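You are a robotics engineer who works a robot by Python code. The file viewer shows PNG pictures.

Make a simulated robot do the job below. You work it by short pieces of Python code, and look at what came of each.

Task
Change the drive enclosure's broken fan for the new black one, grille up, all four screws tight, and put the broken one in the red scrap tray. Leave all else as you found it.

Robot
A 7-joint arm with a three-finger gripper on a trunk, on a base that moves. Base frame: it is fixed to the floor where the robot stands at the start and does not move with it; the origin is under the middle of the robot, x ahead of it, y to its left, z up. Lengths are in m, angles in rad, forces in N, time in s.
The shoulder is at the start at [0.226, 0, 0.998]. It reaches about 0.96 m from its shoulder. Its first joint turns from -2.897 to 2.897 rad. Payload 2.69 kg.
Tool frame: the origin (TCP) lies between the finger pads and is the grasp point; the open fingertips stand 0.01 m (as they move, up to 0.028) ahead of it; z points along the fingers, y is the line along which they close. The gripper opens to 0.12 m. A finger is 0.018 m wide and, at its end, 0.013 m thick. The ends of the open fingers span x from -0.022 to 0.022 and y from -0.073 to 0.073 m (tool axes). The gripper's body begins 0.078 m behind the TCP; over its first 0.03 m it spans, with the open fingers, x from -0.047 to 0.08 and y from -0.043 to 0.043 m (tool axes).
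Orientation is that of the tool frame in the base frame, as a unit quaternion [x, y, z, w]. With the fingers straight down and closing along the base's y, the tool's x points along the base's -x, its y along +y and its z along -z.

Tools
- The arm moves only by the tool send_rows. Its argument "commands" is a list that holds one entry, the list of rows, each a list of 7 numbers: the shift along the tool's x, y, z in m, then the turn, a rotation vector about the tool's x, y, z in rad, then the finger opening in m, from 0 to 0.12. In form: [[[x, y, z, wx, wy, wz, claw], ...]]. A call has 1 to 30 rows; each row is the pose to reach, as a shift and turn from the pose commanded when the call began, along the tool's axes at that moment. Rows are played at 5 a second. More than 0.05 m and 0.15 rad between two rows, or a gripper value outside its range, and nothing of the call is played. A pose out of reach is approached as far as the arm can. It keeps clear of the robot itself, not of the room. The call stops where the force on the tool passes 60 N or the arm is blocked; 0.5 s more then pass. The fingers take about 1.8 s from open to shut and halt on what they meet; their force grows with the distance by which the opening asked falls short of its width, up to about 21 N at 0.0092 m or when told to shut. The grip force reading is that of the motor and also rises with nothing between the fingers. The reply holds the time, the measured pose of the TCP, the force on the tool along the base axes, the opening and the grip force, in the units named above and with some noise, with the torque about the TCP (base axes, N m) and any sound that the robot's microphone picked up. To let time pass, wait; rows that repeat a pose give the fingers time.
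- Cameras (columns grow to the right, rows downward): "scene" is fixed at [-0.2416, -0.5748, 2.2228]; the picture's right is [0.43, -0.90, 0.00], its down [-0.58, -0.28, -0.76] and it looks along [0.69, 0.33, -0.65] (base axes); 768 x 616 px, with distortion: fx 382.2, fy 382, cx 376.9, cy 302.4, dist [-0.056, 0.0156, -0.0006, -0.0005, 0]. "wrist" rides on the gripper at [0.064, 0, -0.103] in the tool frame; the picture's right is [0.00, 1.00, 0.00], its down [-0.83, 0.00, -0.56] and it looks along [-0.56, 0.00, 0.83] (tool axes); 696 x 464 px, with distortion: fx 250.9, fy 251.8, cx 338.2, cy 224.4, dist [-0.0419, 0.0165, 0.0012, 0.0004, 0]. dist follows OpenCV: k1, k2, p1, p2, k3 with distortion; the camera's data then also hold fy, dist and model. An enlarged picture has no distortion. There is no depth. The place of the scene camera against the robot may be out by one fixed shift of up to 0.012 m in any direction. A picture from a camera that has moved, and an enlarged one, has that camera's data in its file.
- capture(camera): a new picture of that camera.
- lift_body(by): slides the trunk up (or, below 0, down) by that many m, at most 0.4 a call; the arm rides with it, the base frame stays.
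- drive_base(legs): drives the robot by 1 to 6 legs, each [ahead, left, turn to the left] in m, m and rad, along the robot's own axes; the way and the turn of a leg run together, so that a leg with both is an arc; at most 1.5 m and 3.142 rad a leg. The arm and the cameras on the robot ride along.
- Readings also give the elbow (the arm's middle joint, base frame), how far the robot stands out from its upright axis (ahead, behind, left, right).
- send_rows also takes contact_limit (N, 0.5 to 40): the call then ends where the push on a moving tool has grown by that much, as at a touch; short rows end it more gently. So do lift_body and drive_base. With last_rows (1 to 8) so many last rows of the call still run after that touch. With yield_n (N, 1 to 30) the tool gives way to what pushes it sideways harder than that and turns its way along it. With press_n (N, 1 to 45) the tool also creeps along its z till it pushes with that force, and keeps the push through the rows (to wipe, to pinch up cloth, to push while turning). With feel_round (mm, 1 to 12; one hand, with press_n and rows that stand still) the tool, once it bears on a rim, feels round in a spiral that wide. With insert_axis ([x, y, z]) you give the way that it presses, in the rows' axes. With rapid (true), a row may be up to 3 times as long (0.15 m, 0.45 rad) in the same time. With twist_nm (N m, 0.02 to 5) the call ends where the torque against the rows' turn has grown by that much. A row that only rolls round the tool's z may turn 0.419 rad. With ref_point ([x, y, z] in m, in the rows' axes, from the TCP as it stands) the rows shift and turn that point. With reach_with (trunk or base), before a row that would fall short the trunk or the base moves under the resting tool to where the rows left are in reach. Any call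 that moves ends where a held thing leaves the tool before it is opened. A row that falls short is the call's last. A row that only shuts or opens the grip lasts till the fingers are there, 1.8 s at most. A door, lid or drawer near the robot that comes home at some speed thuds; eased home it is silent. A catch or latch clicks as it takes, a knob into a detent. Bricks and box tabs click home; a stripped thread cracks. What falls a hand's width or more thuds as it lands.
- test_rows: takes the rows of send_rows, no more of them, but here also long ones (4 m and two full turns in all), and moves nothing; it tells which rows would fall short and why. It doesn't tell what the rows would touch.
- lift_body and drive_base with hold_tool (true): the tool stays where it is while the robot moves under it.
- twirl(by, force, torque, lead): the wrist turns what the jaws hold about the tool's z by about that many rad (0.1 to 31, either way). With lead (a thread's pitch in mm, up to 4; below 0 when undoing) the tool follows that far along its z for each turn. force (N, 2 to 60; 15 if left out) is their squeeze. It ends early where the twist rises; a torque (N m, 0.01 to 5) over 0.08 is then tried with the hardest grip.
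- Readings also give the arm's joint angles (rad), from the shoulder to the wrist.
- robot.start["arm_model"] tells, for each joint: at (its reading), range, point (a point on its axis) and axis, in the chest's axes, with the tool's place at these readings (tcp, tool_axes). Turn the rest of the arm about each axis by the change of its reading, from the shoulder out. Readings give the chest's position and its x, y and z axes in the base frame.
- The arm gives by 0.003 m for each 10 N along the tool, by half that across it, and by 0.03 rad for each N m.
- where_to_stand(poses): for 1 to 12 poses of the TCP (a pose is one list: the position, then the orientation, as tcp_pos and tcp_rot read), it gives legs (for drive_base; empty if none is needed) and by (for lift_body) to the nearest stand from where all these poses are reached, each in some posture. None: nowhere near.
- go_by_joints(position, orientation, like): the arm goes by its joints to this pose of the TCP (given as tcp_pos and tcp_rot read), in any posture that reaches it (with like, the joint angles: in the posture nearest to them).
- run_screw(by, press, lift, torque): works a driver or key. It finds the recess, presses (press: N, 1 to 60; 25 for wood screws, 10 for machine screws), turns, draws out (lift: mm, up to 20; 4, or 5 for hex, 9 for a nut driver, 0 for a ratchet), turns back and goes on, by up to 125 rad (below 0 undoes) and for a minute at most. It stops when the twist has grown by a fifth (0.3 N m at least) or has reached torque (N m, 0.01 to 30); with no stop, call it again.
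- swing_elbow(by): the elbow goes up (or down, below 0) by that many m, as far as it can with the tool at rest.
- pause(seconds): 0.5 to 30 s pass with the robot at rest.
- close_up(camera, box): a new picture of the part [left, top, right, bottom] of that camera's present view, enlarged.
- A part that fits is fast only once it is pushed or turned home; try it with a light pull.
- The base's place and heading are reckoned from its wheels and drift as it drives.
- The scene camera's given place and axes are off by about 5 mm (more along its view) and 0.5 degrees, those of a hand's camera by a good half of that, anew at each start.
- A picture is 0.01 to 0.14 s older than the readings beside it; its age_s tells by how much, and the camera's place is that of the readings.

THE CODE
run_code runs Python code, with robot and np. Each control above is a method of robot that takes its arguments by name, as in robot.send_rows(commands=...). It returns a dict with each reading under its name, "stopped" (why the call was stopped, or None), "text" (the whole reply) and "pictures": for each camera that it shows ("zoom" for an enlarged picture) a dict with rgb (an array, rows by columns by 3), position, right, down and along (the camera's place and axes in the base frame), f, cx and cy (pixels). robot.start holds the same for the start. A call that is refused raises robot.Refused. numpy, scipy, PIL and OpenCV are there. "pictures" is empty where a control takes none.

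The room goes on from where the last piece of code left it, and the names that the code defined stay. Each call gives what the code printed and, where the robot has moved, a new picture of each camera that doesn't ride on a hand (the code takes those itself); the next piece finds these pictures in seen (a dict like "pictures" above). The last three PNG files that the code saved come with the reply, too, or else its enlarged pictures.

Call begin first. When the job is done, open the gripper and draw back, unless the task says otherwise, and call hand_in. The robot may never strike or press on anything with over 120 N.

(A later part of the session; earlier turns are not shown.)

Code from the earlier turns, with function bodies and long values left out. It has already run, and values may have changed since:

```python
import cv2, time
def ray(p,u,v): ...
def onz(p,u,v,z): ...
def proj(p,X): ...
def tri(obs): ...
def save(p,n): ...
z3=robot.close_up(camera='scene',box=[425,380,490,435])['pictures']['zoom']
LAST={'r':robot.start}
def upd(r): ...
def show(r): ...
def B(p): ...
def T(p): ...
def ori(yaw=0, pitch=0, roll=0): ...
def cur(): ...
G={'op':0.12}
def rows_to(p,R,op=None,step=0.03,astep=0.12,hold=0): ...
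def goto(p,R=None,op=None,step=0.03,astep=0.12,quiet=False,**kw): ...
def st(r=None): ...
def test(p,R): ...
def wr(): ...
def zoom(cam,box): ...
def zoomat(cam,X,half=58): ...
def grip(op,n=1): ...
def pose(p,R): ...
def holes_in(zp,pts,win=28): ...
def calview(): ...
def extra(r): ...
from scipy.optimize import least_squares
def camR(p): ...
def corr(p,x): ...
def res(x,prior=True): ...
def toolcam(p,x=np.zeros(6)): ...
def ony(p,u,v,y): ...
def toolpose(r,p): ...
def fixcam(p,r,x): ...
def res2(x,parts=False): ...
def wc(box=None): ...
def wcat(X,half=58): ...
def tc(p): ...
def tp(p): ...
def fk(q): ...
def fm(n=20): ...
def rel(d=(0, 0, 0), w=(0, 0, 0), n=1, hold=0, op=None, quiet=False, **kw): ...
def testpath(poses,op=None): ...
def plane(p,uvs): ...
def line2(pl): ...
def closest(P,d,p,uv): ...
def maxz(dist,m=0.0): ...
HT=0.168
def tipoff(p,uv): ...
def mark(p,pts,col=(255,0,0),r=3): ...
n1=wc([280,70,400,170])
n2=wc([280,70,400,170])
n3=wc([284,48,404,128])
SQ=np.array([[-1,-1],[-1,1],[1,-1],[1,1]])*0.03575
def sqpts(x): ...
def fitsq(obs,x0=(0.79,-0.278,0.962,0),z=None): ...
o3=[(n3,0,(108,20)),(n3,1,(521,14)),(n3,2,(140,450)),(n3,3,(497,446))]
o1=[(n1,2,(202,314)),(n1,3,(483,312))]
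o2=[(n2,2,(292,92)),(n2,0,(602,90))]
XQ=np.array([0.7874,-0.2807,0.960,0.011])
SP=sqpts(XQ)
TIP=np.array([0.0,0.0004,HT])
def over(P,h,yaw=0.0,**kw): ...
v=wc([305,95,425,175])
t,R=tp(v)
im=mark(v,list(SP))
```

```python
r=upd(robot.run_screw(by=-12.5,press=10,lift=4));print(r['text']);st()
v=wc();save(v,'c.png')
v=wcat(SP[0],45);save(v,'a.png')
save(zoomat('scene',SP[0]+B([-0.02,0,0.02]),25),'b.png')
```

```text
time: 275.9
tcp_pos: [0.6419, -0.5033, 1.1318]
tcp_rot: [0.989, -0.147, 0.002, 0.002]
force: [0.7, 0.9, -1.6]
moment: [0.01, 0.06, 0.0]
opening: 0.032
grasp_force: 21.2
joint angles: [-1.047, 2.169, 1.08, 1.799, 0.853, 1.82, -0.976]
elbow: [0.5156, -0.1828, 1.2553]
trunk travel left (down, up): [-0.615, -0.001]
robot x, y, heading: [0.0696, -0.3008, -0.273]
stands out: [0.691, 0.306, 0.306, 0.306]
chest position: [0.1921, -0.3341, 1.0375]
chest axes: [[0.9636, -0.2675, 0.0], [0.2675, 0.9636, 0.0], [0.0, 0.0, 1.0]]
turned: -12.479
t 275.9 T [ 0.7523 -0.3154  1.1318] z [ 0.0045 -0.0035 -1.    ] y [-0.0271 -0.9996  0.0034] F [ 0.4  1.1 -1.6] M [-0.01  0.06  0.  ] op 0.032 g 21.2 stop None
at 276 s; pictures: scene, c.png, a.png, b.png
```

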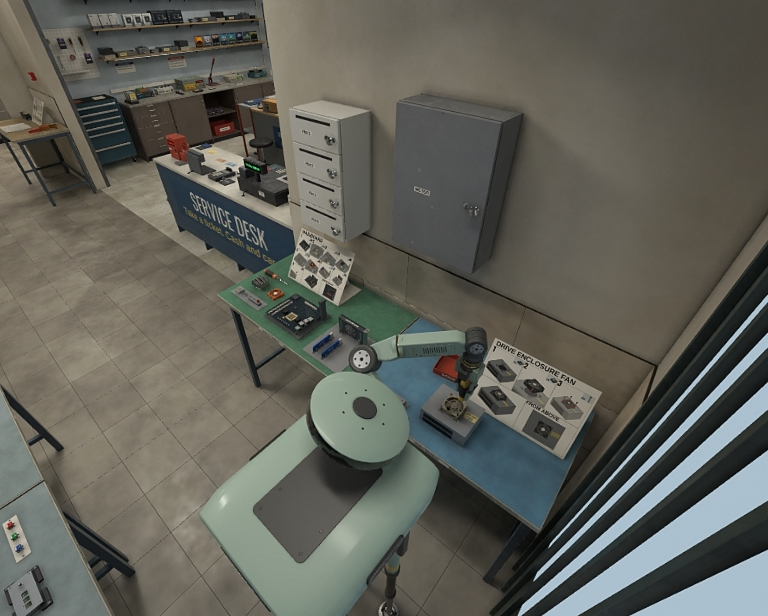

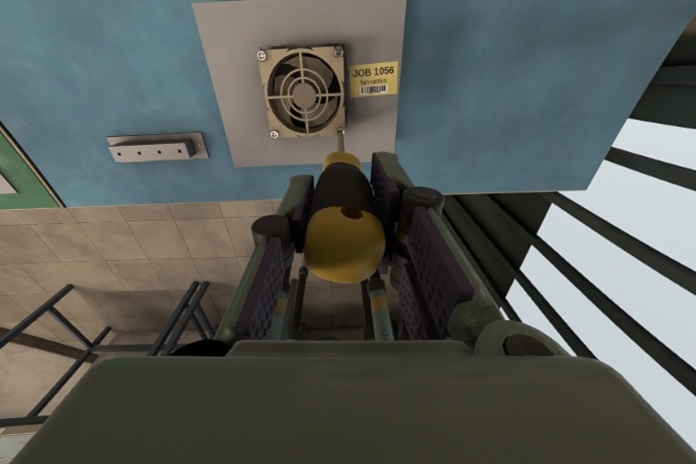

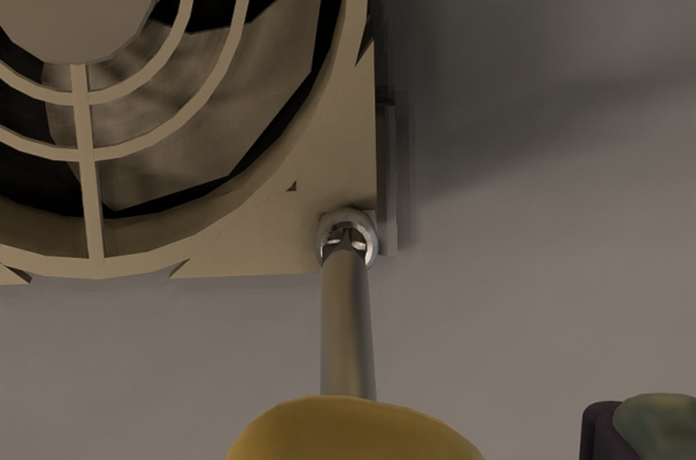

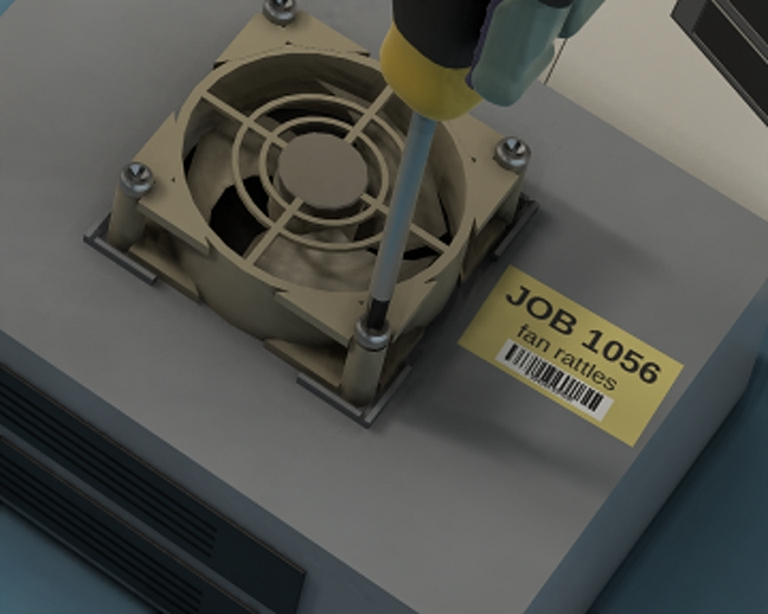

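```python
def scr(by,press=10,lift=4,**kw):
    t0=LAST['r']['time']
    r=upd(robot.run_screw(by=by,press=press,lift=lift,**kw));st();extra(r);print('   dt',round(r['time']-t0,1));return r
SBOX=[440,392,472,418]
def sz(): return zoom('scene',SBOX)
r=rel((0,0,0.004),n=2)
ims=[sz()['rgb']]
r=scr(-30)
r=rel((0,0,0.004),n=2)
ims.append(sz()['rgb'])
save(np.hstack(ims),'a.png')
v=wcat(SP[0],45);save(v,'b.png')
```

```text
t 276.7 T [ 0.7533 -0.3149  1.1358] z [ 0.0062 -0.0013 -1.    ] y [-0.0291 -0.9996  0.0011] F [-0.6 -0.3 -1.4] M [ 0.02  0.01 -0.01] op 0.032 g 21.0 stop None
t 324.8 T [ 0.7516 -0.3156  1.1383] z [ 0.0035 -0.0082 -1.    ] y [-0.372  -0.9282  0.0063] F [-0.1  0.7 -0.8] M [ 0.   -0.01  0.01] op 0.032 g 21.1 stop None
   >> turned: -15.935
   dt 48.1
t 325.7 T [ 0.7505 -0.3155  1.1409] z [ 0.0035 -0.0082 -1.    ] y [-0.3703 -0.9289  0.0063] F [-0.1  0.1 -0.6] M [ 0.01 -0.02  0.05] op 0.032 g 21.0 stop None
at 326 s; pictures: scene, a.png, b.png
```

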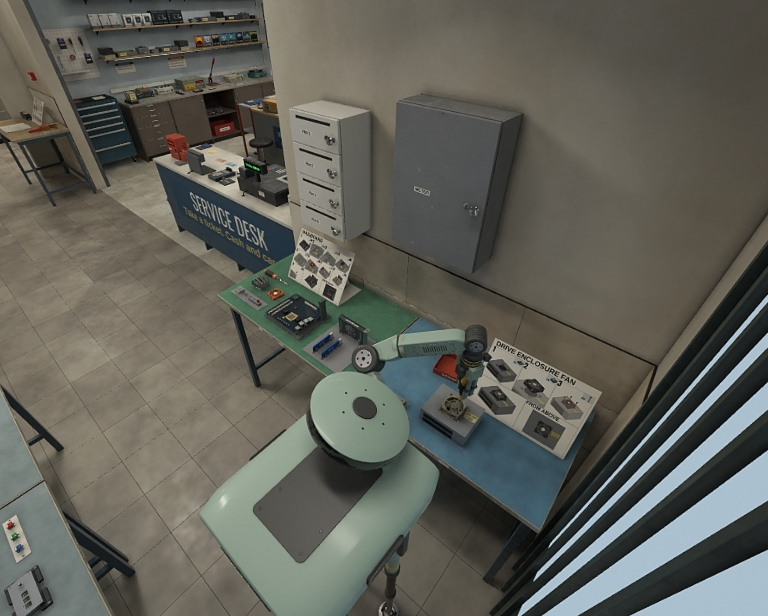

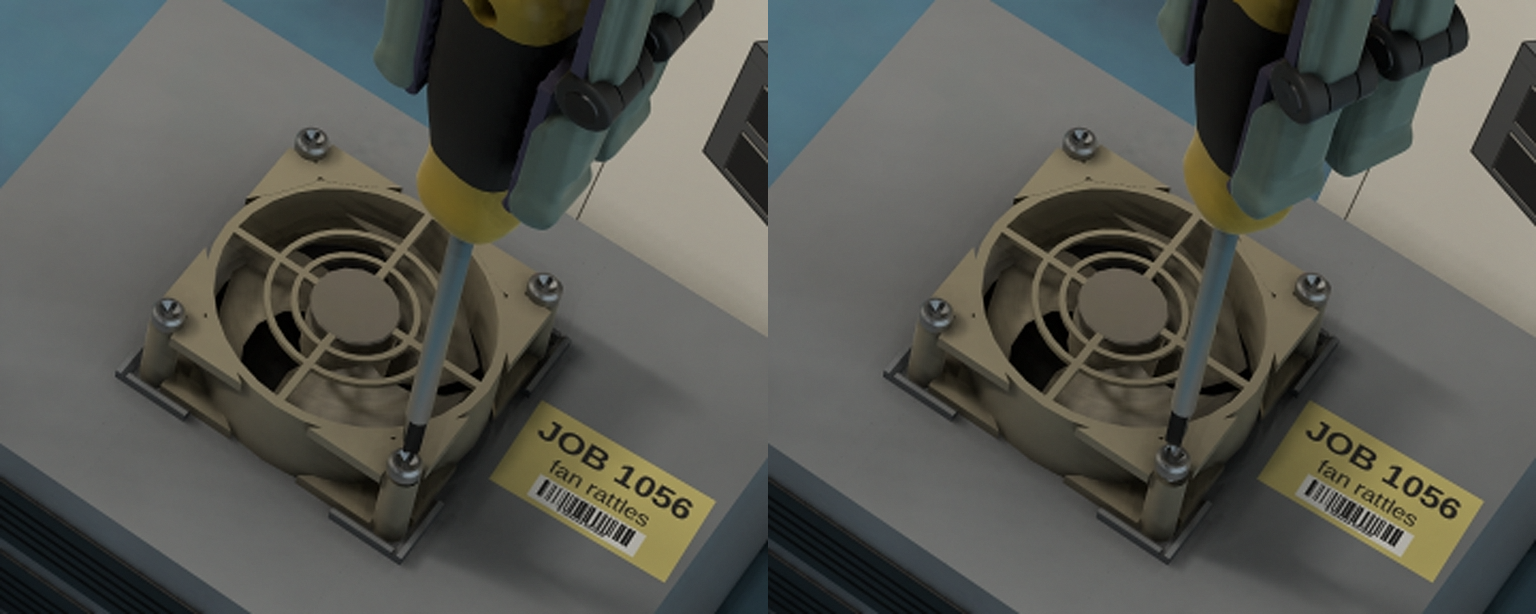

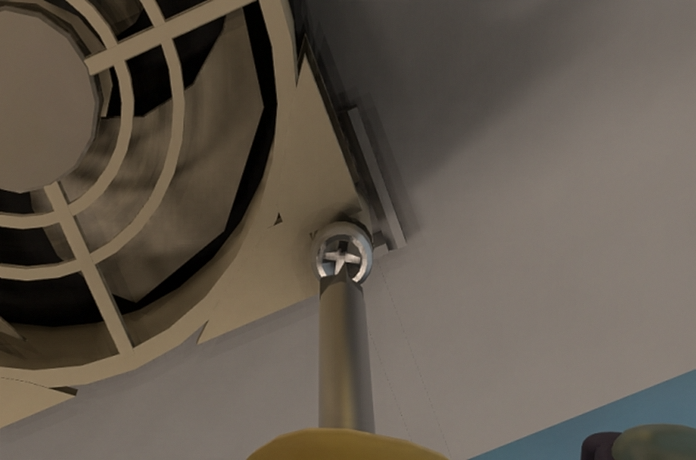

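```python
HUV=[(404,468),(168,315),(545,289),(311,143)]
def crop(im,i,h=45,f=4):
    u,v=HUV[i];c=cv2.resize(im[v-h:v+h,u-35:u+35],None,fx=f,fy=f,interpolation=cv2.INTER_CUBIC).copy()
    for k in range(0,2*h*f,40): c[k,:12]=(255,0,0)
    return c
seq=[crop(i,0) for i in ims]
for k in range(2):
    r=over(SP[0],0.011+0.001*k,yaw=np.arctan2(-T(cur()[1][:,1])[0],T(cur()[1][:,1])[1]),step=0.004,quiet=True)
    r=scr(-30)
    r=rel((0,0,0.004),n=2,quiet=True)
    seq.append(crop(sz()['rgb'],0))
save(np.hstack(seq),'a.png')
v=wcat(SP[0],45);save(v,'b.png')
```

```text
t 375.9 T [ 0.7517 -0.3166  1.1365] z [ 0.0015 -0.0014 -1.    ] y [ 0.9801 -0.1987  0.0017] F [-0.6  0.6 -2.2] M [ 0.   -0.01  0.02] op 0.032 g 21.0 stop None
   >> turned: -1.937
   dt 49.8
t 429.0 T [ 0.7505 -0.3151  1.1369] z [ 0.  0. -1.] y [ 0.9555 -0.295   0.    ] F [ 0.7 -1.  -1.5] M [-0.01  0.03 -0.03] op 0.032 g 21.4 stop None
   >> turned: -2.985
   dt 51.7
at 430 s; pictures: scene, a.png, b.png
```

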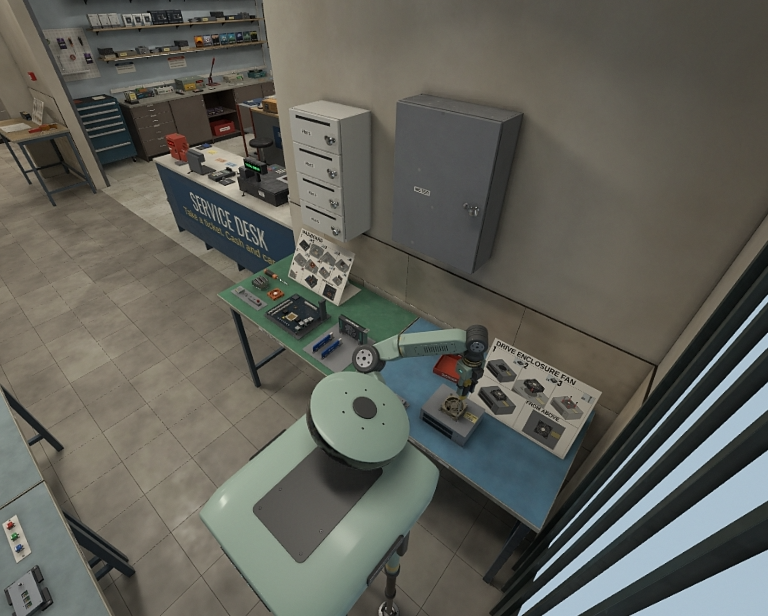

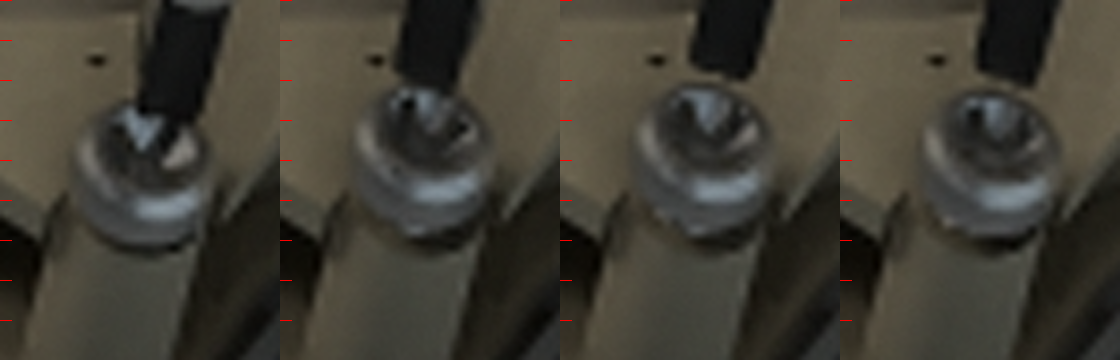

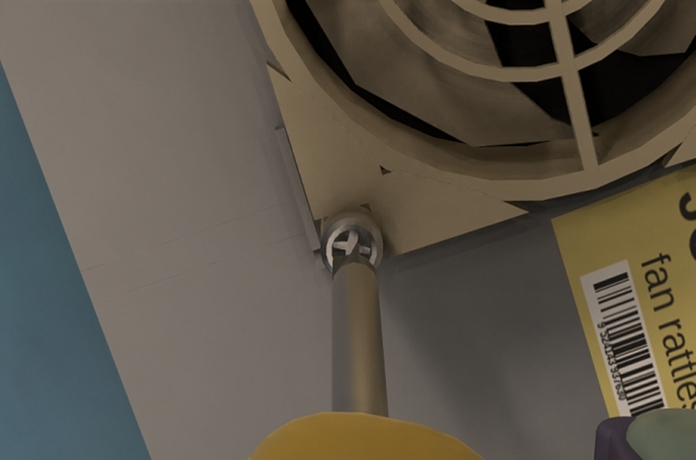

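```python
szp=sz()
def remap(p,q):
    s=q['f']/p['f'];M=np.array([[s,0,q['cx']-s*p['cx']],[0,s,q['cy']-s*p['cy']]])
    return cv2.warpAffine(p['rgb'],M,(q['rgb'].shape[1],q['rgb'].shape[0]),flags=cv2.INTER_CUBIC)
ORIG=remap(z3,szp)
save(np.hstack([crop(ORIG,0)]+seq),'a.png')
P0=onz(szp,404,468,0.96);print(proj(szp,np.array([P0,P0+[0,0,0.001]])))
r=over(SP[0],0.02,yaw=np.arctan2(-T(cur()[1][:,1])[0],T(cur()[1][:,1])[1]),step=0.005,quiet=True)
print(r['joint angles'])
```

```text
[[403.774  467.9585]
 [404.3108 465.7354]]
[-0.991, 2.128, 1.031, 1.759, 0.883, 1.906, -2.321]
at 431 s; pictures: scene, a.png
```

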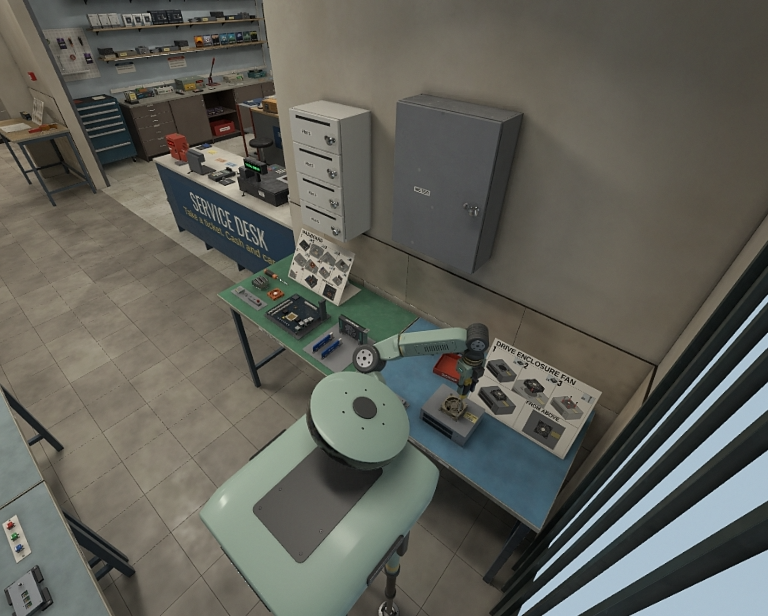

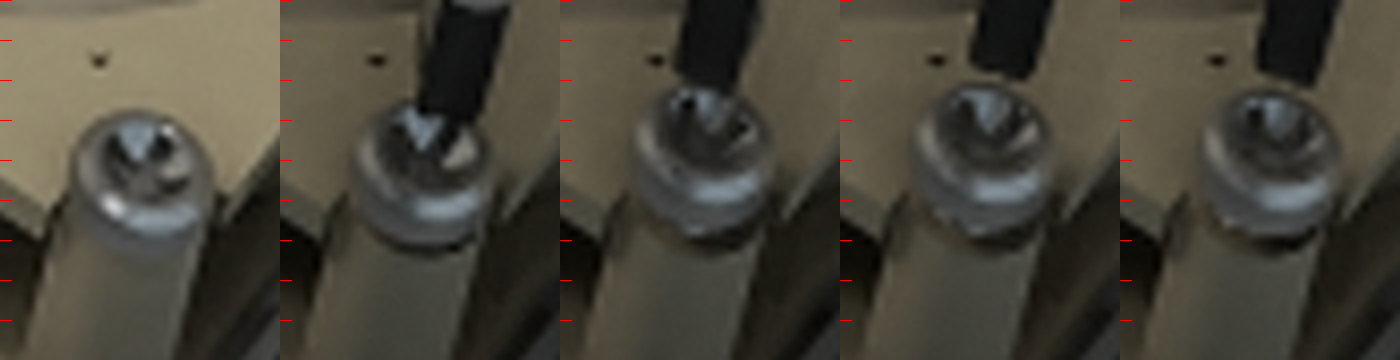

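```python
def yawnow():
    y=T(cur()[1][:,1]);return np.arctan2(-y[0],y[1])
def roll(a,step=0.35):
    n=int(np.ceil(abs(a)/step))
    if n==0: return
    r=upd(robot.send_rows(commands=[[[0,0,0,0,0,float(a*i/n),G['op']] for i in range(1,n+1)]]))
    if r['stopped']: st(r)
def setyaw(yaw,q7=1.0):
    # roll to this yaw, on the branch with joint 7 nearest q7
    j=LAST['r']['joint angles'][6];a=-(yaw-yawnow())
    a+=2*np.pi*np.round((q7-(j+a))/(2*np.pi)); roll(a)
def checktip(i,name='a.png',P=None):
    P=SP if P is None else P
    v=wcat(P[i],50);t,R=tp(v)
    im=mark(v,list(P))
    for u_,v_ in proj(v,np.array([t+R@TIP,t+R@(TIP-[0,0,0.0155])])): cv2.circle(im,(int(u_),int(v_)),3,(0,255,0),1)
    print('tip-screw',T(t+R@TIP-P[i]));return im
setyaw(0.0,2.0)
r=over(SP[1],0.02,step=0.02,quiet=True)
r=over(SP[1],0.008,step=0.004);print(r['joint angles'])
save(checktip(1),'a.png')
```

```text
t 435.7 T [ 0.7518 -0.2465  1.1371] z [ 0.0025 -0.0037 -1.    ] y [ 0.0028  1.     -0.0037] F [ 0.   0.7 -0.8] M [-0.01 -0.02  0.  ] op 0.032 g 20.7 stop None
[-1.107, 1.997, 0.967, 1.796, 0.965, 1.99, 2.185]
tip-screw [ 0.0006 -0.0023  0.0085]
at 436 s; pictures: scene, a.png
```

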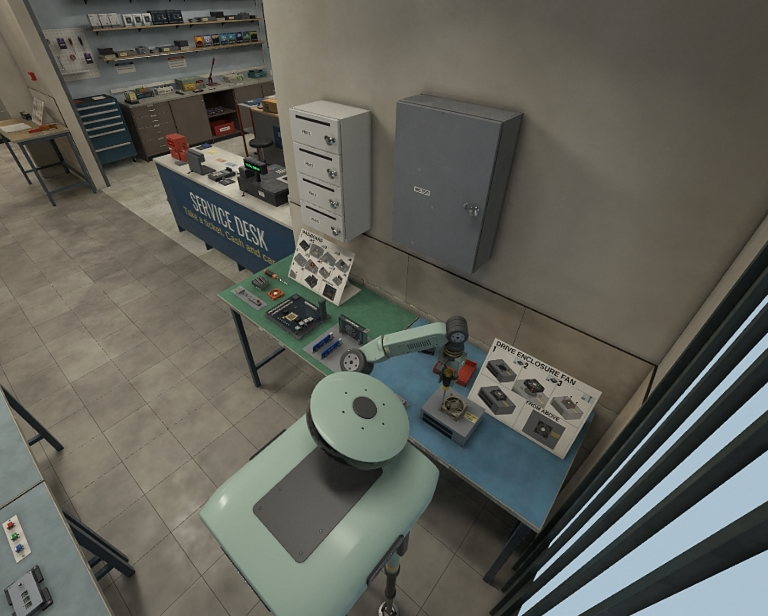

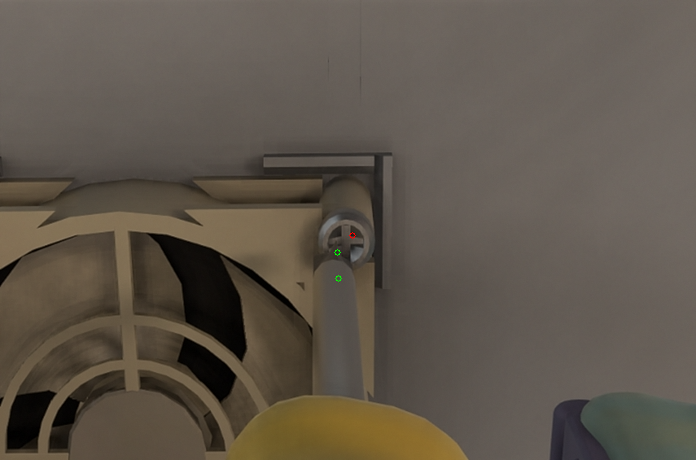

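```python
r=rel((-0.0002,0.0017,-0.001),n=2,hold=1)
im=checktip(1)
seq=[crop(ORIG,1)]
for k in range(2):
    r=scr(-30)
    r=rel((0,0,0.004),n=2,quiet=True)
    seq.append(crop(sz()['rgb'],1))
save(np.hstack(seq),'a.png')
save(np.hstack([im[130:330,240:440],checktip(1)[130:330,240:440]]),'b.png')
```

```text
t 436.4 T [ 0.7503 -0.2459  1.137 ] z [ 0.0045 -0.0034 -1.    ] y [ 0.0028  1.     -0.0034] F [-0.2  0.5 -1. ] M [-0.02  0.01 -0.03] op 0.032 g 21.3 stop None
tip-screw [-0.     -0.0006  0.0084]
t 444.5 T [ 0.7516 -0.245   1.1294] z [ 0.0045 -0.0034 -1.    ] y [ 0.0028  1.     -0.0034] F [0.4 0.3 5.3] M [ 0.04 -0.07  0.01] op 0.032 g 21.0 stop the wrist has no room to roll
   >> turned: 0.0
   >> stopped: the wrist has no room to roll
   dt 8.1
t 452.9 T [ 0.7519 -0.2432  1.1307] z [ 0.0022 -0.0017 -1.    ] y [ 0.0028  1.     -0.0017] F [-0.2  0.6  2.5] M [ 0.07 -0.06 -0.01] op 0.032 g 20.6 stop the wrist has no room to roll
   >> turned: 0.0
   >> stopped: the wrist has no room to roll
   dt 7.7
tip-screw [0.0009 0.0014 0.0033]
at 454 s; pictures: scene, a.png, b.png
```

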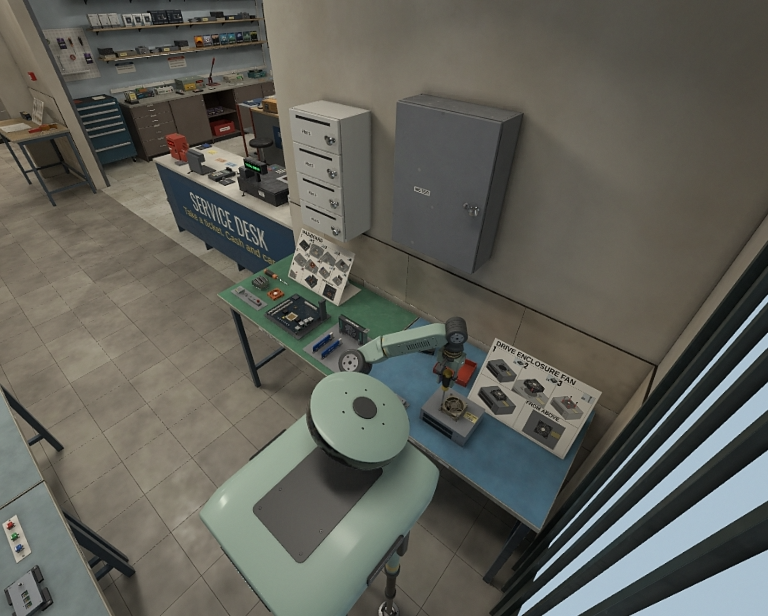

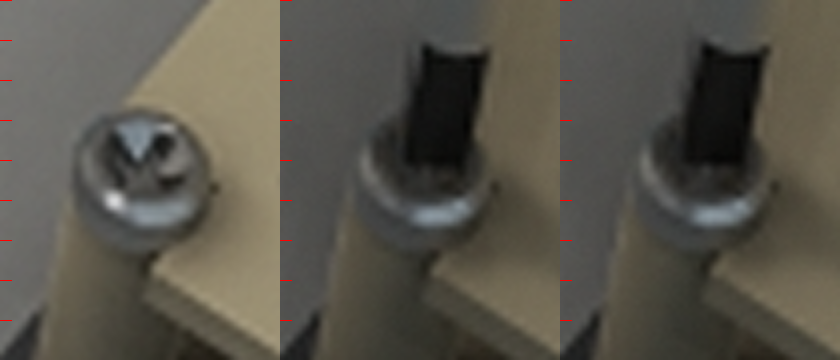

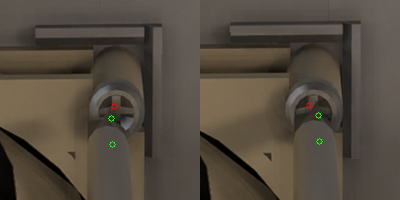

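```python
r=rel((0,0,0.01),n=3);print(r['text'])
r=upd(robot.swing_elbow(by=0.05));print(r['text'])
```

```text
t 454.6 T [ 0.7514 -0.245   1.1412] z [ 0.0025 -0.0037 -1.    ] y [ 0.0048  1.     -0.0037] F [ 0.   0.6 -0.8] M [ 0.01 -0.03  0.01] op 0.032 g 20.6 stop None
time: 454.6
tcp_pos: [0.6597, -0.4352, 1.1412]
tcp_rot: [0.136, 0.991, -0.002, 0.001]
force: [0.2, 0.6, -0.8]
moment: [0.0, -0.03, 0.01]
opening: 0.032
grasp_force: 20.6
joint angles: [-1.121, 2.018, 0.97, 1.784, 0.951, 1.984, 2.204]
elbow: [0.5175, -0.1415, 1.21]
joints allow a turn about the tool's z of: [0.698, -0.524]
trunk travel left (down, up): [-0.616, -0.003]
robot x, y, heading: [0.0696, -0.3008, -0.273]
stands out: [0.653, 0.306, 0.341, 0.306]
chest position: [0.1926, -0.3347, 1.0385]
chest axes: [[0.9636, -0.2675, -0.0001], [0.2675, 0.9636, 0.0], [0.0001, 0.0, 1.0]]
time: 455.3
tcp_pos: [0.6595, -0.4354, 1.141]
tcp_rot: [0.136, 0.991, -0.001, 0.001]
force: [0.1, -0.3, -1.4]
moment: [0.02, -0.01, 0.01]
opening: 0.032
grasp_force: 21.1
joint angles: [-1.187, 2.114, 1.028, 1.782, 0.887, 1.897, 2.276]
elbow: [0.4943, -0.1429, 1.2398]
out of reach, approached as far as the arm can: row 1
trunk travel left (down, up): [-0.616, -0.003]
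robot x, y, heading: [0.0696, -0.3008, -0.273]
stands out: [0.654, 0.306, 0.34, 0.306]
chest position: [0.1918, -0.3347, 1.0359]
chest axes: [[0.9636, -0.2675, 0.0001], [0.2675, 0.9636, 0.0001], [-0.0001, 0.0, 1.0]]
at 455 s; pictures: scene
```

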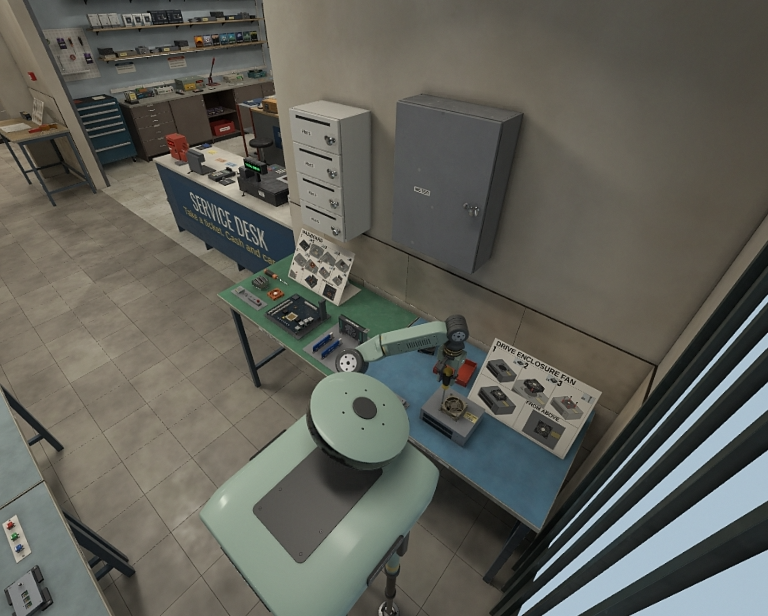

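```python
def room(r=None):
    r=r or LAST['r'];print(r['joint angles'],[l for l in r['text'].split('\n') if l.startswith('joints allow')])
r=rel((0,0,-0.003),n=1,hold=1);room()
print(robot.test_rows(commands=[[[0,0,0,0,0,-0.4*i,0] for i in range(1,8)]])['text'])
```

```text
t 456.0 T [ 0.7518 -0.2455  1.1392] z [ 0.0045 -0.0034 -1.    ] y [ 0.0048  1.     -0.0034] F [ 0.5  0.4 -1.5] M [0.02 0.01 0.01] op 0.032 g 20.7 stop None
[-1.189, 2.108, 1.03, 1.787, 0.89, 1.894, 2.274] ["joints allow a turn about the tool's z of: [0.698, 0.0]"]
every row is in reach
at 456 s; pictures: scene
```

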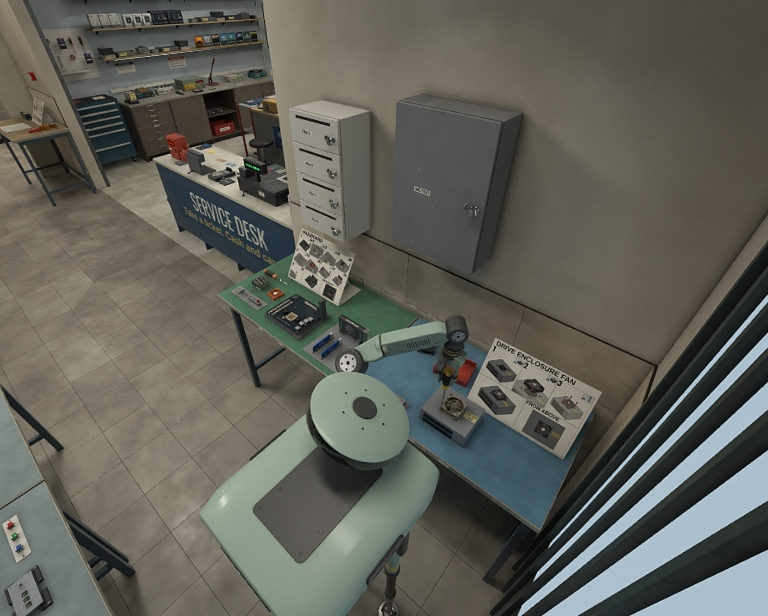

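```python
r=rel((0,0,0.012),n=2)
r=upd(robot.drive_base(legs=[[0.015,0,0.25]],hold_tool=True));st(r);print(r['text'])
r=goto(B([0.80,-0.28,1.148]),ori(0,0),step=0.02);room()
n3=wc([280,50,410,160]);save(mark(n3,list(SP)),'a.png')
```

```text
t 456.9 T [ 0.7512 -0.2431  1.1507] z [ 0.0048 -0.0054 -1.    ] y [ 0.0048  1.     -0.0054] F [-0.9  0.6 -1. ] M [-0.01 -0.   -0.01] op 0.032 g 21.3 stop None
t 459.6 T [ 0.7491 -0.2425  1.1507] z [ 0.0045 -0.0034 -1.    ] y [ 0.0008  1.     -0.0034] F [-0.5  0.5 -0.6] M [0.01 0.   0.03] op 0.032 g 20.7 stop None
time: 459.6
tcp_pos: [0.6581, -0.4322, 1.1507]
tcp_rot: [0.134, 0.991, -0.002, 0.002]
force: [-0.4, 0.6, -0.6]
moment: [0.01, 0.0, 0.03]
opening: 0.032
grasp_force: 20.7
joint angles: [-0.831, 2.164, 1.025, 1.787, 0.84, 1.869, 2.149]
elbow: [0.5312, -0.1184, 1.2578]
trunk travel left (down, up): [-0.616, -0.003]
robot x, y, heading: [0.0867, -0.3064, -0.016]
stands out: [0.625, 0.306, 0.306, 0.306]
chest position: [0.2105, -0.3054, 1.0378]
chest axes: [[0.9999, -0.0171, 0.0], [0.0171, 0.9999, 0.0], [0.0, 0.0, 1.0]]
t 460.9 T [ 0.7997 -0.2796  1.1486] z [ 0.0022 -0.0017 -1.    ] y [ 0.0008  1.     -0.0017] F [-0.4 -0.6 -1. ] M [-0.01 -0.    0.02] op 0.032 g 21.1 stop None
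[-0.6, 2.138, 1.126, 1.62, 0.941, 1.913, 2.128] ["joints allow a turn about the tool's z of: [0.873, -5.061]"]
at 461 s; pictures: scene, a.png
```

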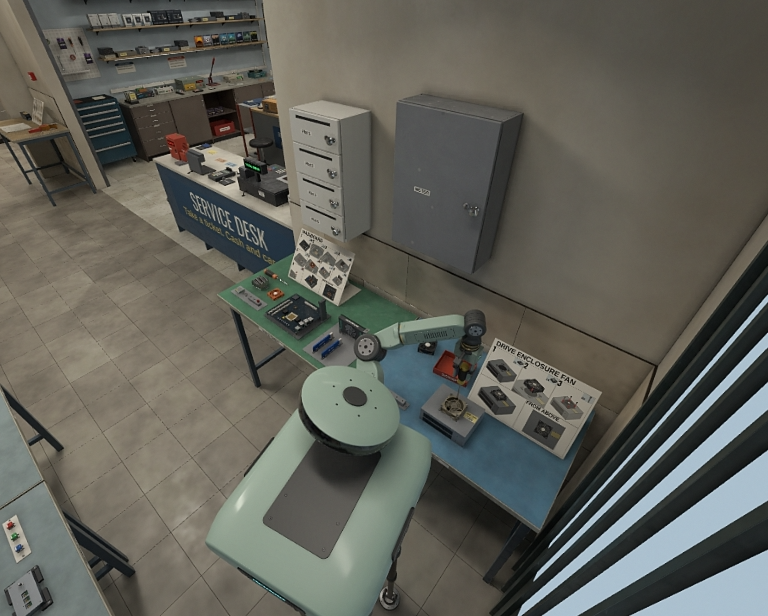

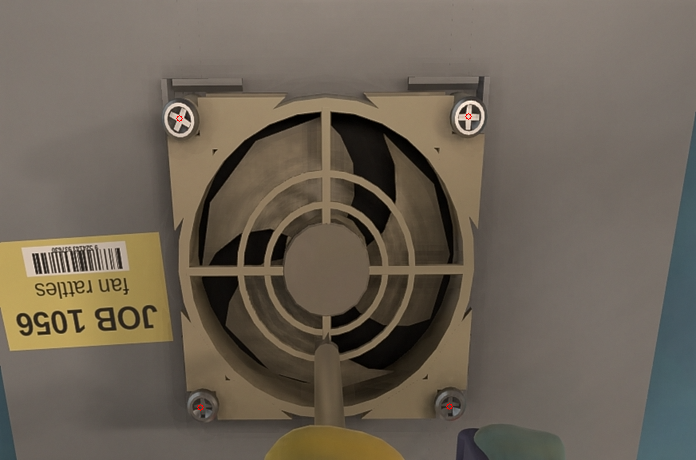

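```python
r=over(SP[1],0.018,step=0.02,quiet=True)
r=over(SP[1],0.008,step=0.004);room()
save(checktip(1),'a.png')
```

```text
t 462.9 T [ 0.7519 -0.2453  1.1348] z [-0.0059 -0.0008 -1.    ] y [-0.0012  1.     -0.0008] F [-0.9  0.7 -1.6] M [0.01 0.02 0.03] op 0.032 g 20.9 stop None
[-0.77, 2.079, 1.012, 1.812, 0.899, 1.911, 2.08] ["joints allow a turn about the tool's z of: [0.873, -5.061]"]
tip-screw [-0.     -0.      0.0068]
at 463 s; pictures: scene, a.png
```

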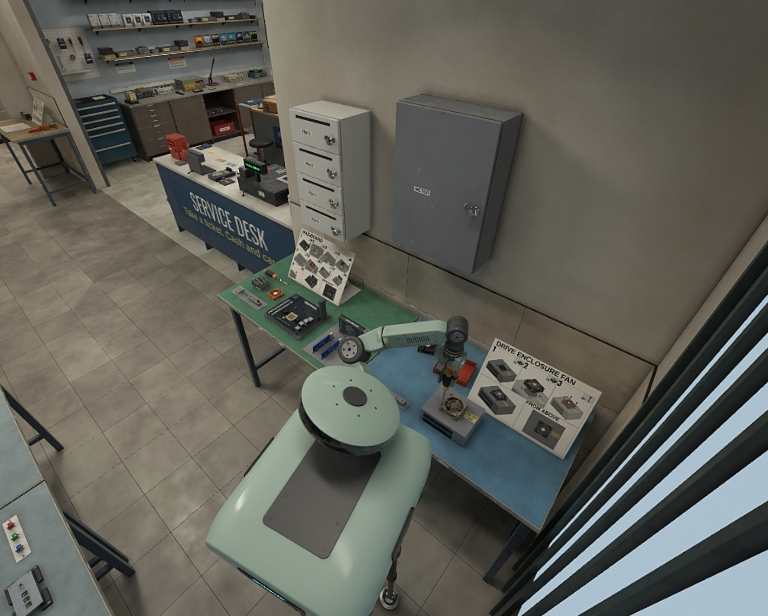

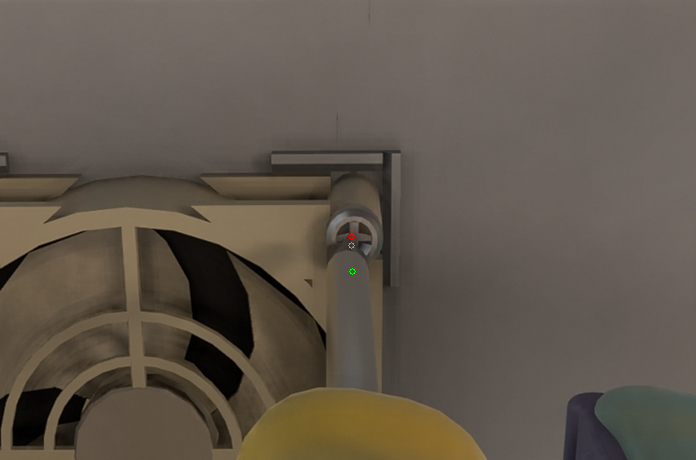

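```python
seq=[crop(ORIG,1)]
for k in range(2):
    r=scr(-30)
    r=rel((0,0,0.004),n=2,quiet=True)
    seq.append(crop(sz()['rgb'],1))
save(np.hstack(seq),'a.png')
save(checktip(1),'b.png')
```

```text
t 520.7 T [ 0.7507 -0.2448  1.137 ] z [ 0.0015  0.0013 -1.    ] y [ 0.9112 -0.4121  0.0009] F [ 0.   0.2 -0.3] M [-0.02  0.   -0.03] op 0.032 g 20.9 stop None
   >> turned: -16.895
   dt 57.8
t 571.9 T [ 0.7526 -0.2448  1.1369] z [-0.0028 -0.0002 -1.    ] y [ 0.992  -0.1259 -0.0028] F [ 0.1  0.3 -1.1] M [-0.   -0.02 -0.01] op 0.032 g 21.1 stop None
   >> turned: -1.92
   dt 50.3
tip-screw [0.0012 0.0003 0.0132]
at 573 s; pictures: scene, a.png, b.png
```

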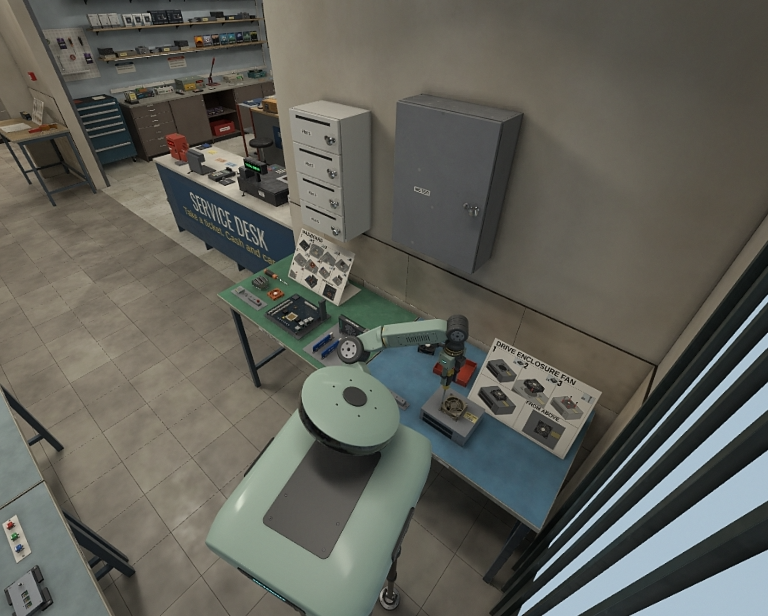

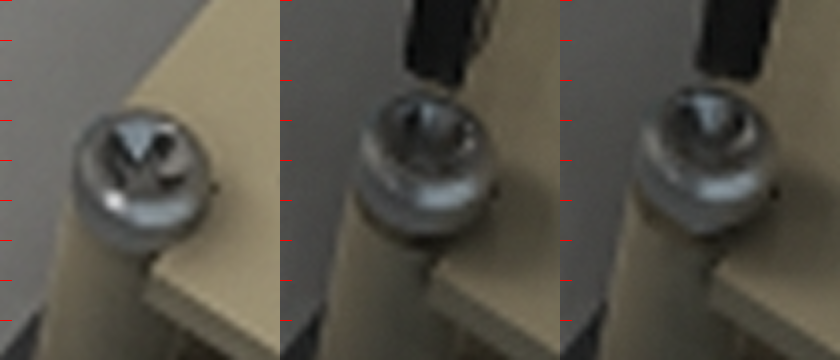

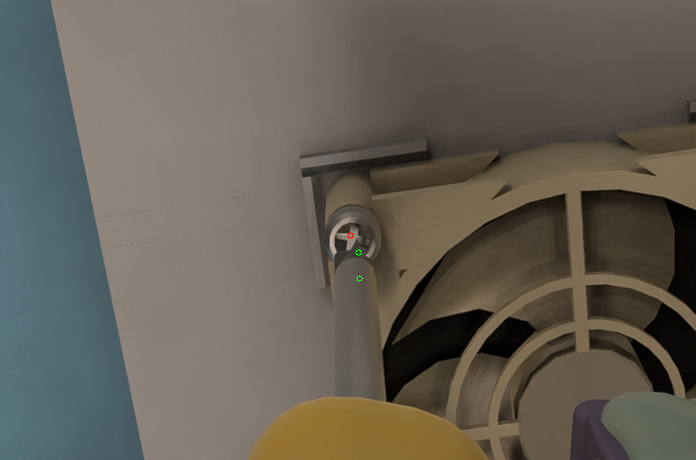

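```python
setyaw(0.0,2.0)
r=over(SP[1],0.010,step=0.004);room()
im=checktip(1)
r=scr(-30)
r=rel((0,0,0.004),n=2,quiet=True)
seq.append(crop(sz()['rgb'],1))
save(np.hstack(seq),'a.png')
save(np.hstack([im[130:330,240:440],checktip(1)[130:330,240:440]]),'b.png')
```

```text
t 576.4 T [ 0.7523 -0.2451  1.1373] z [-0.0003  0.002  -1.    ] y [0.0048 1.     0.002 ] F [-0.1  0.3 -0.7] M [0.   0.   0.04] op 0.032 g 20.6 stop None
[-0.693, 1.984, 0.944, 1.81, 0.963, 2.011, 2.005] ["joints allow a turn about the tool's z of: [0.873, -5.061]"]
tip-screw [ 0.0009 -0.0007  0.0089]
t 626.7 T [ 0.7515 -0.2435  1.1373] z [ 0.0014  0.0015 -1.    ] y [ 0.9815 -0.1916  0.0011] F [ 0.2  0.1 -0.5] M [-0.01  0.02  0.03] op 0.0321 g 20.8 stop it comes no further out
   >> turned: -9.303
   >> stopped: it comes no further out
   dt 50.3
tip-screw [0.0004 0.0012 0.0136]
at 628 s; pictures: scene, a.png, b.png
```

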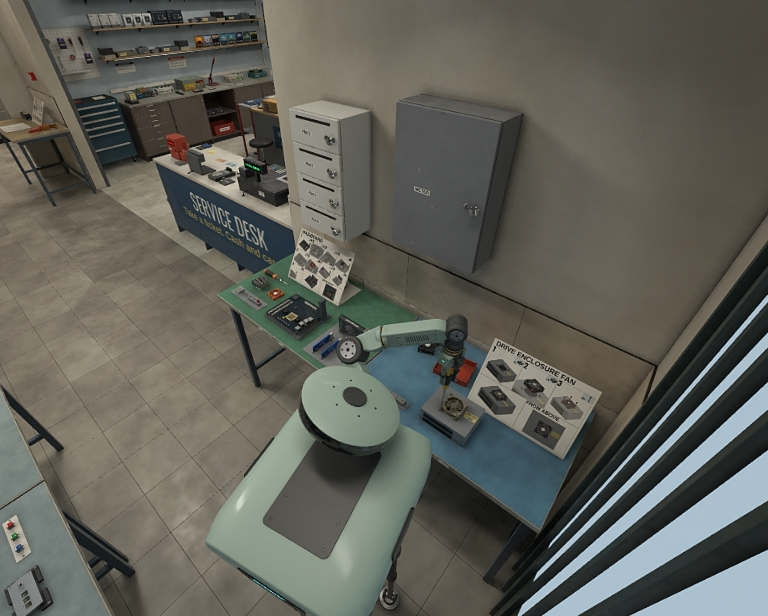

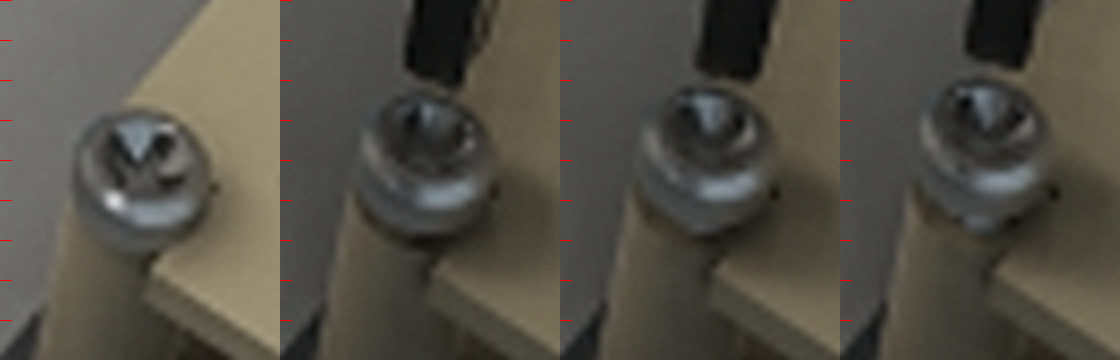

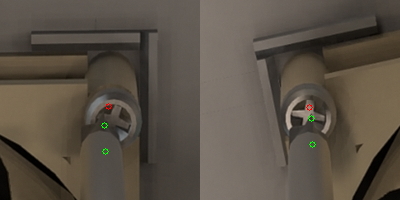

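```python
def aim(i,h,P=None):
    P=SP if P is None else P
    r=over(P[i],h,step=0.004,quiet=True)
    for k in range(2):
        t,R=tp(wc([300,100,400,160]));e=T(t+R@TIP-P[i])-[0,0,h]
        if np.linalg.norm(e[:2])<0.0008 and abs(e[2])<0.0015: break
        rel(-0.8*e,n=1,hold=1,quiet=True)
def undo(i,maxcalls=4,h0=0.008):
    seq=[crop(ORIG,i)];ims=[];tot=0
    for k in range(maxcalls):
        aim(i,h0 if k==0 else 0.010)
        ims.append(checktip(i)[130:330,240:440])
        r=scr(-30);tot+=r.get('turned',0)
        stop=r['stopped']
        rel((0,0,0.005),n=2,quiet=True)
        seq.append(crop(sz()['rgb'],i))
        setyaw(0.0,2.0)
        if stop: break
    print('total',tot)
    save(np.hstack(seq),'a.png');save(np.hstack(ims),'b.png')
r=rel((0,0,0.005),n=2,quiet=True);setyaw(0.0,2.0)
r=over(SP[3],0.019,step=0.02);room()
undo(3,3)
```

```text
t 632.8 T [ 0.8224 -0.2461  1.146 ] z [-0.0022  0.0017 -1.    ] y [0.0028 1.     0.0017] F [ 1.3  0.1 -2.1] M [ 0.02  0.06 -0.02] op 0.0321 g 21.1 stop None
[-0.581, 2.028, 1.077, 1.567, 1.065, 2.014, 2.175] ["joints allow a turn about the tool's z of: [0.698, -5.236]"]
tip-screw [ 0.0003 -0.0002  0.0078]
t 691.2 T [ 0.8218 -0.2448  1.1358] z [ 0.0113  0.0005 -0.9999] y [ 0.9824 -0.1862  0.011 ] F [ 0.  -0.4 -0.5] M [-0.02 -0.01 -0.03] op 0.0321 g 20.9 stop None
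   >> turned: -9.303
   dt 57.3
tip-screw [ 0.0017 -0.0007  0.0095]
t 744.5 T [ 0.82   -0.2432  1.137 ] z [ 0.0127  0.0019 -0.9999] y [ 0.9814 -0.1916  0.0121] F [-0.7 -0.1 -1. ] M [-0.   -0.03  0.04] op 0.0321 g 20.8 stop None
   >> turned: -9.32
   dt 47.8
tip-screw [ 0.0006 -0.0004  0.0102]
t 803.2 T [ 0.821  -0.2433  1.1371] z [ 0.0082  0.0035 -1.    ] y [ 0.9943 -0.1061  0.0078] F [-0.2  0.5 -0.4] M [-0.03 -0.01  0.06] op 0.0321 g 21.0 stop None
   >> turned: -7.732
   dt 53.9
total -26.355
at 807 s; pictures: scene, a.png, b.png
```

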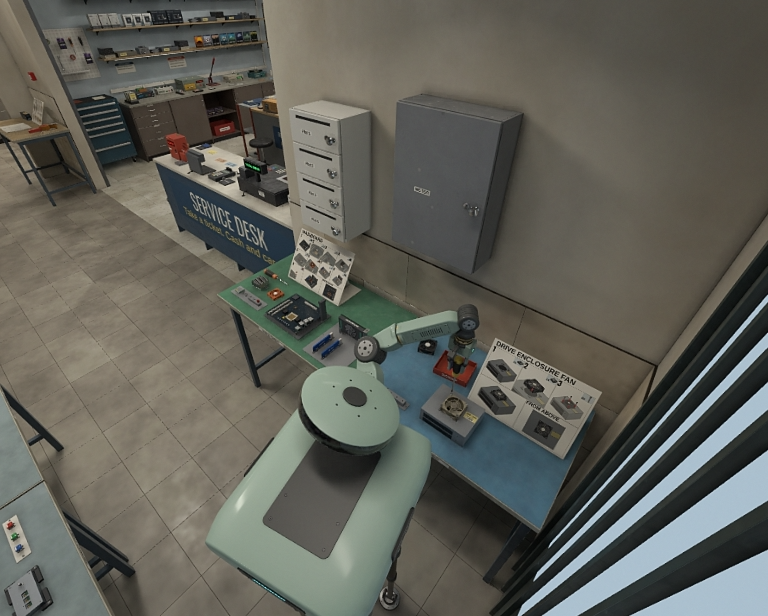

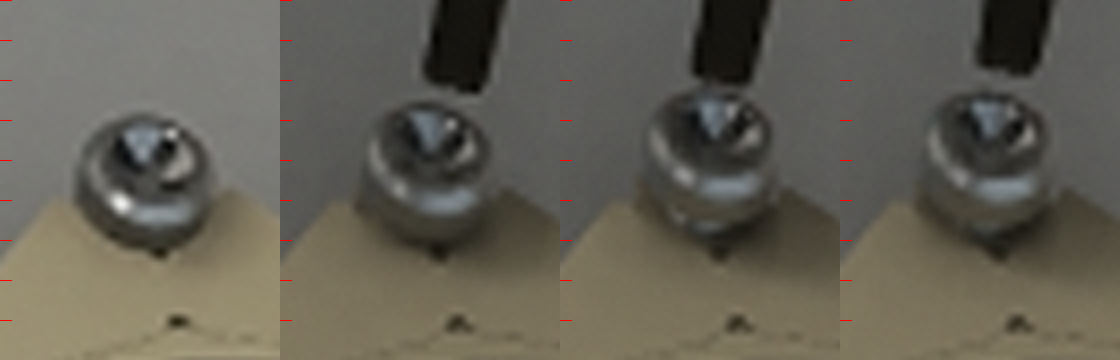

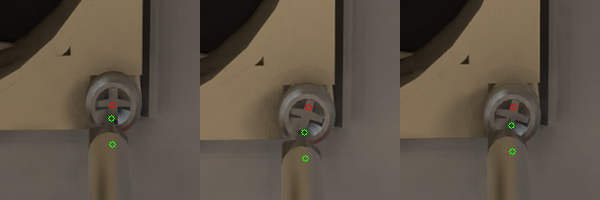

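```python
r=rel((0,0,0.005),n=2,quiet=True)
r=over(SP[2],0.019,step=0.02);room()
undo(2,3)
```

```text
t 809.4 T [ 0.8216 -0.3162  1.144 ] z [ 0.  0. -1.] y [-0.0012  1.      0.    ] F [ 1.  -0.3 -1.2] M [ 0.02 -0.03  0.03] op 0.0321 g 21.3 stop None
[-0.426, 2.072, 1.129, 1.532, 1.044, 1.976, 2.061] ["joints allow a turn about the tool's z of: [0.873, -5.061]"]
tip-screw [0.0001 0.0005 0.0089]
t 867.1 T [ 0.8237 -0.3153  1.1355] z [-0.0024  0.0059 -1.    ] y [ 0.9082 -0.4185 -0.0046] F [-1.2 -0.  -0.8] M [ 0.   -0.01 -0.02] op 0.0321 g 21.1 stop None
   >> turned: -15.341
   dt 56.3
tip-screw [ 0.0004 -0.0006  0.0093]
t 922.0 T [ 0.8231 -0.3147  1.1358] z [ 0.0055  0.0114 -0.9999] y [ 0.9725 -0.2328  0.0027] F [ 0.8 -0.9 -0.4] M [-0.01 -0.03  0.  ] op 0.0321 g 20.9 stop None
   >> turned: -12.078
   dt 49.5
tip-screw [-0.0007  0.0006  0.0101]
t 980.8 T [ 0.8241 -0.3152  1.1364] z [ 0.0148  0.0316 -0.9994] y [ 0.9226 -0.3858  0.0014] F [-0.1  0.2 -1.3] M [-0.01 -0.03  0.01] op 0.0321 g 20.7 stop it comes no further out
   >> turned: -15.167
   >> stopped: it comes no further out
   dt 53.1
total -42.586
at 985 s; pictures: scene, a.png, b.png
```

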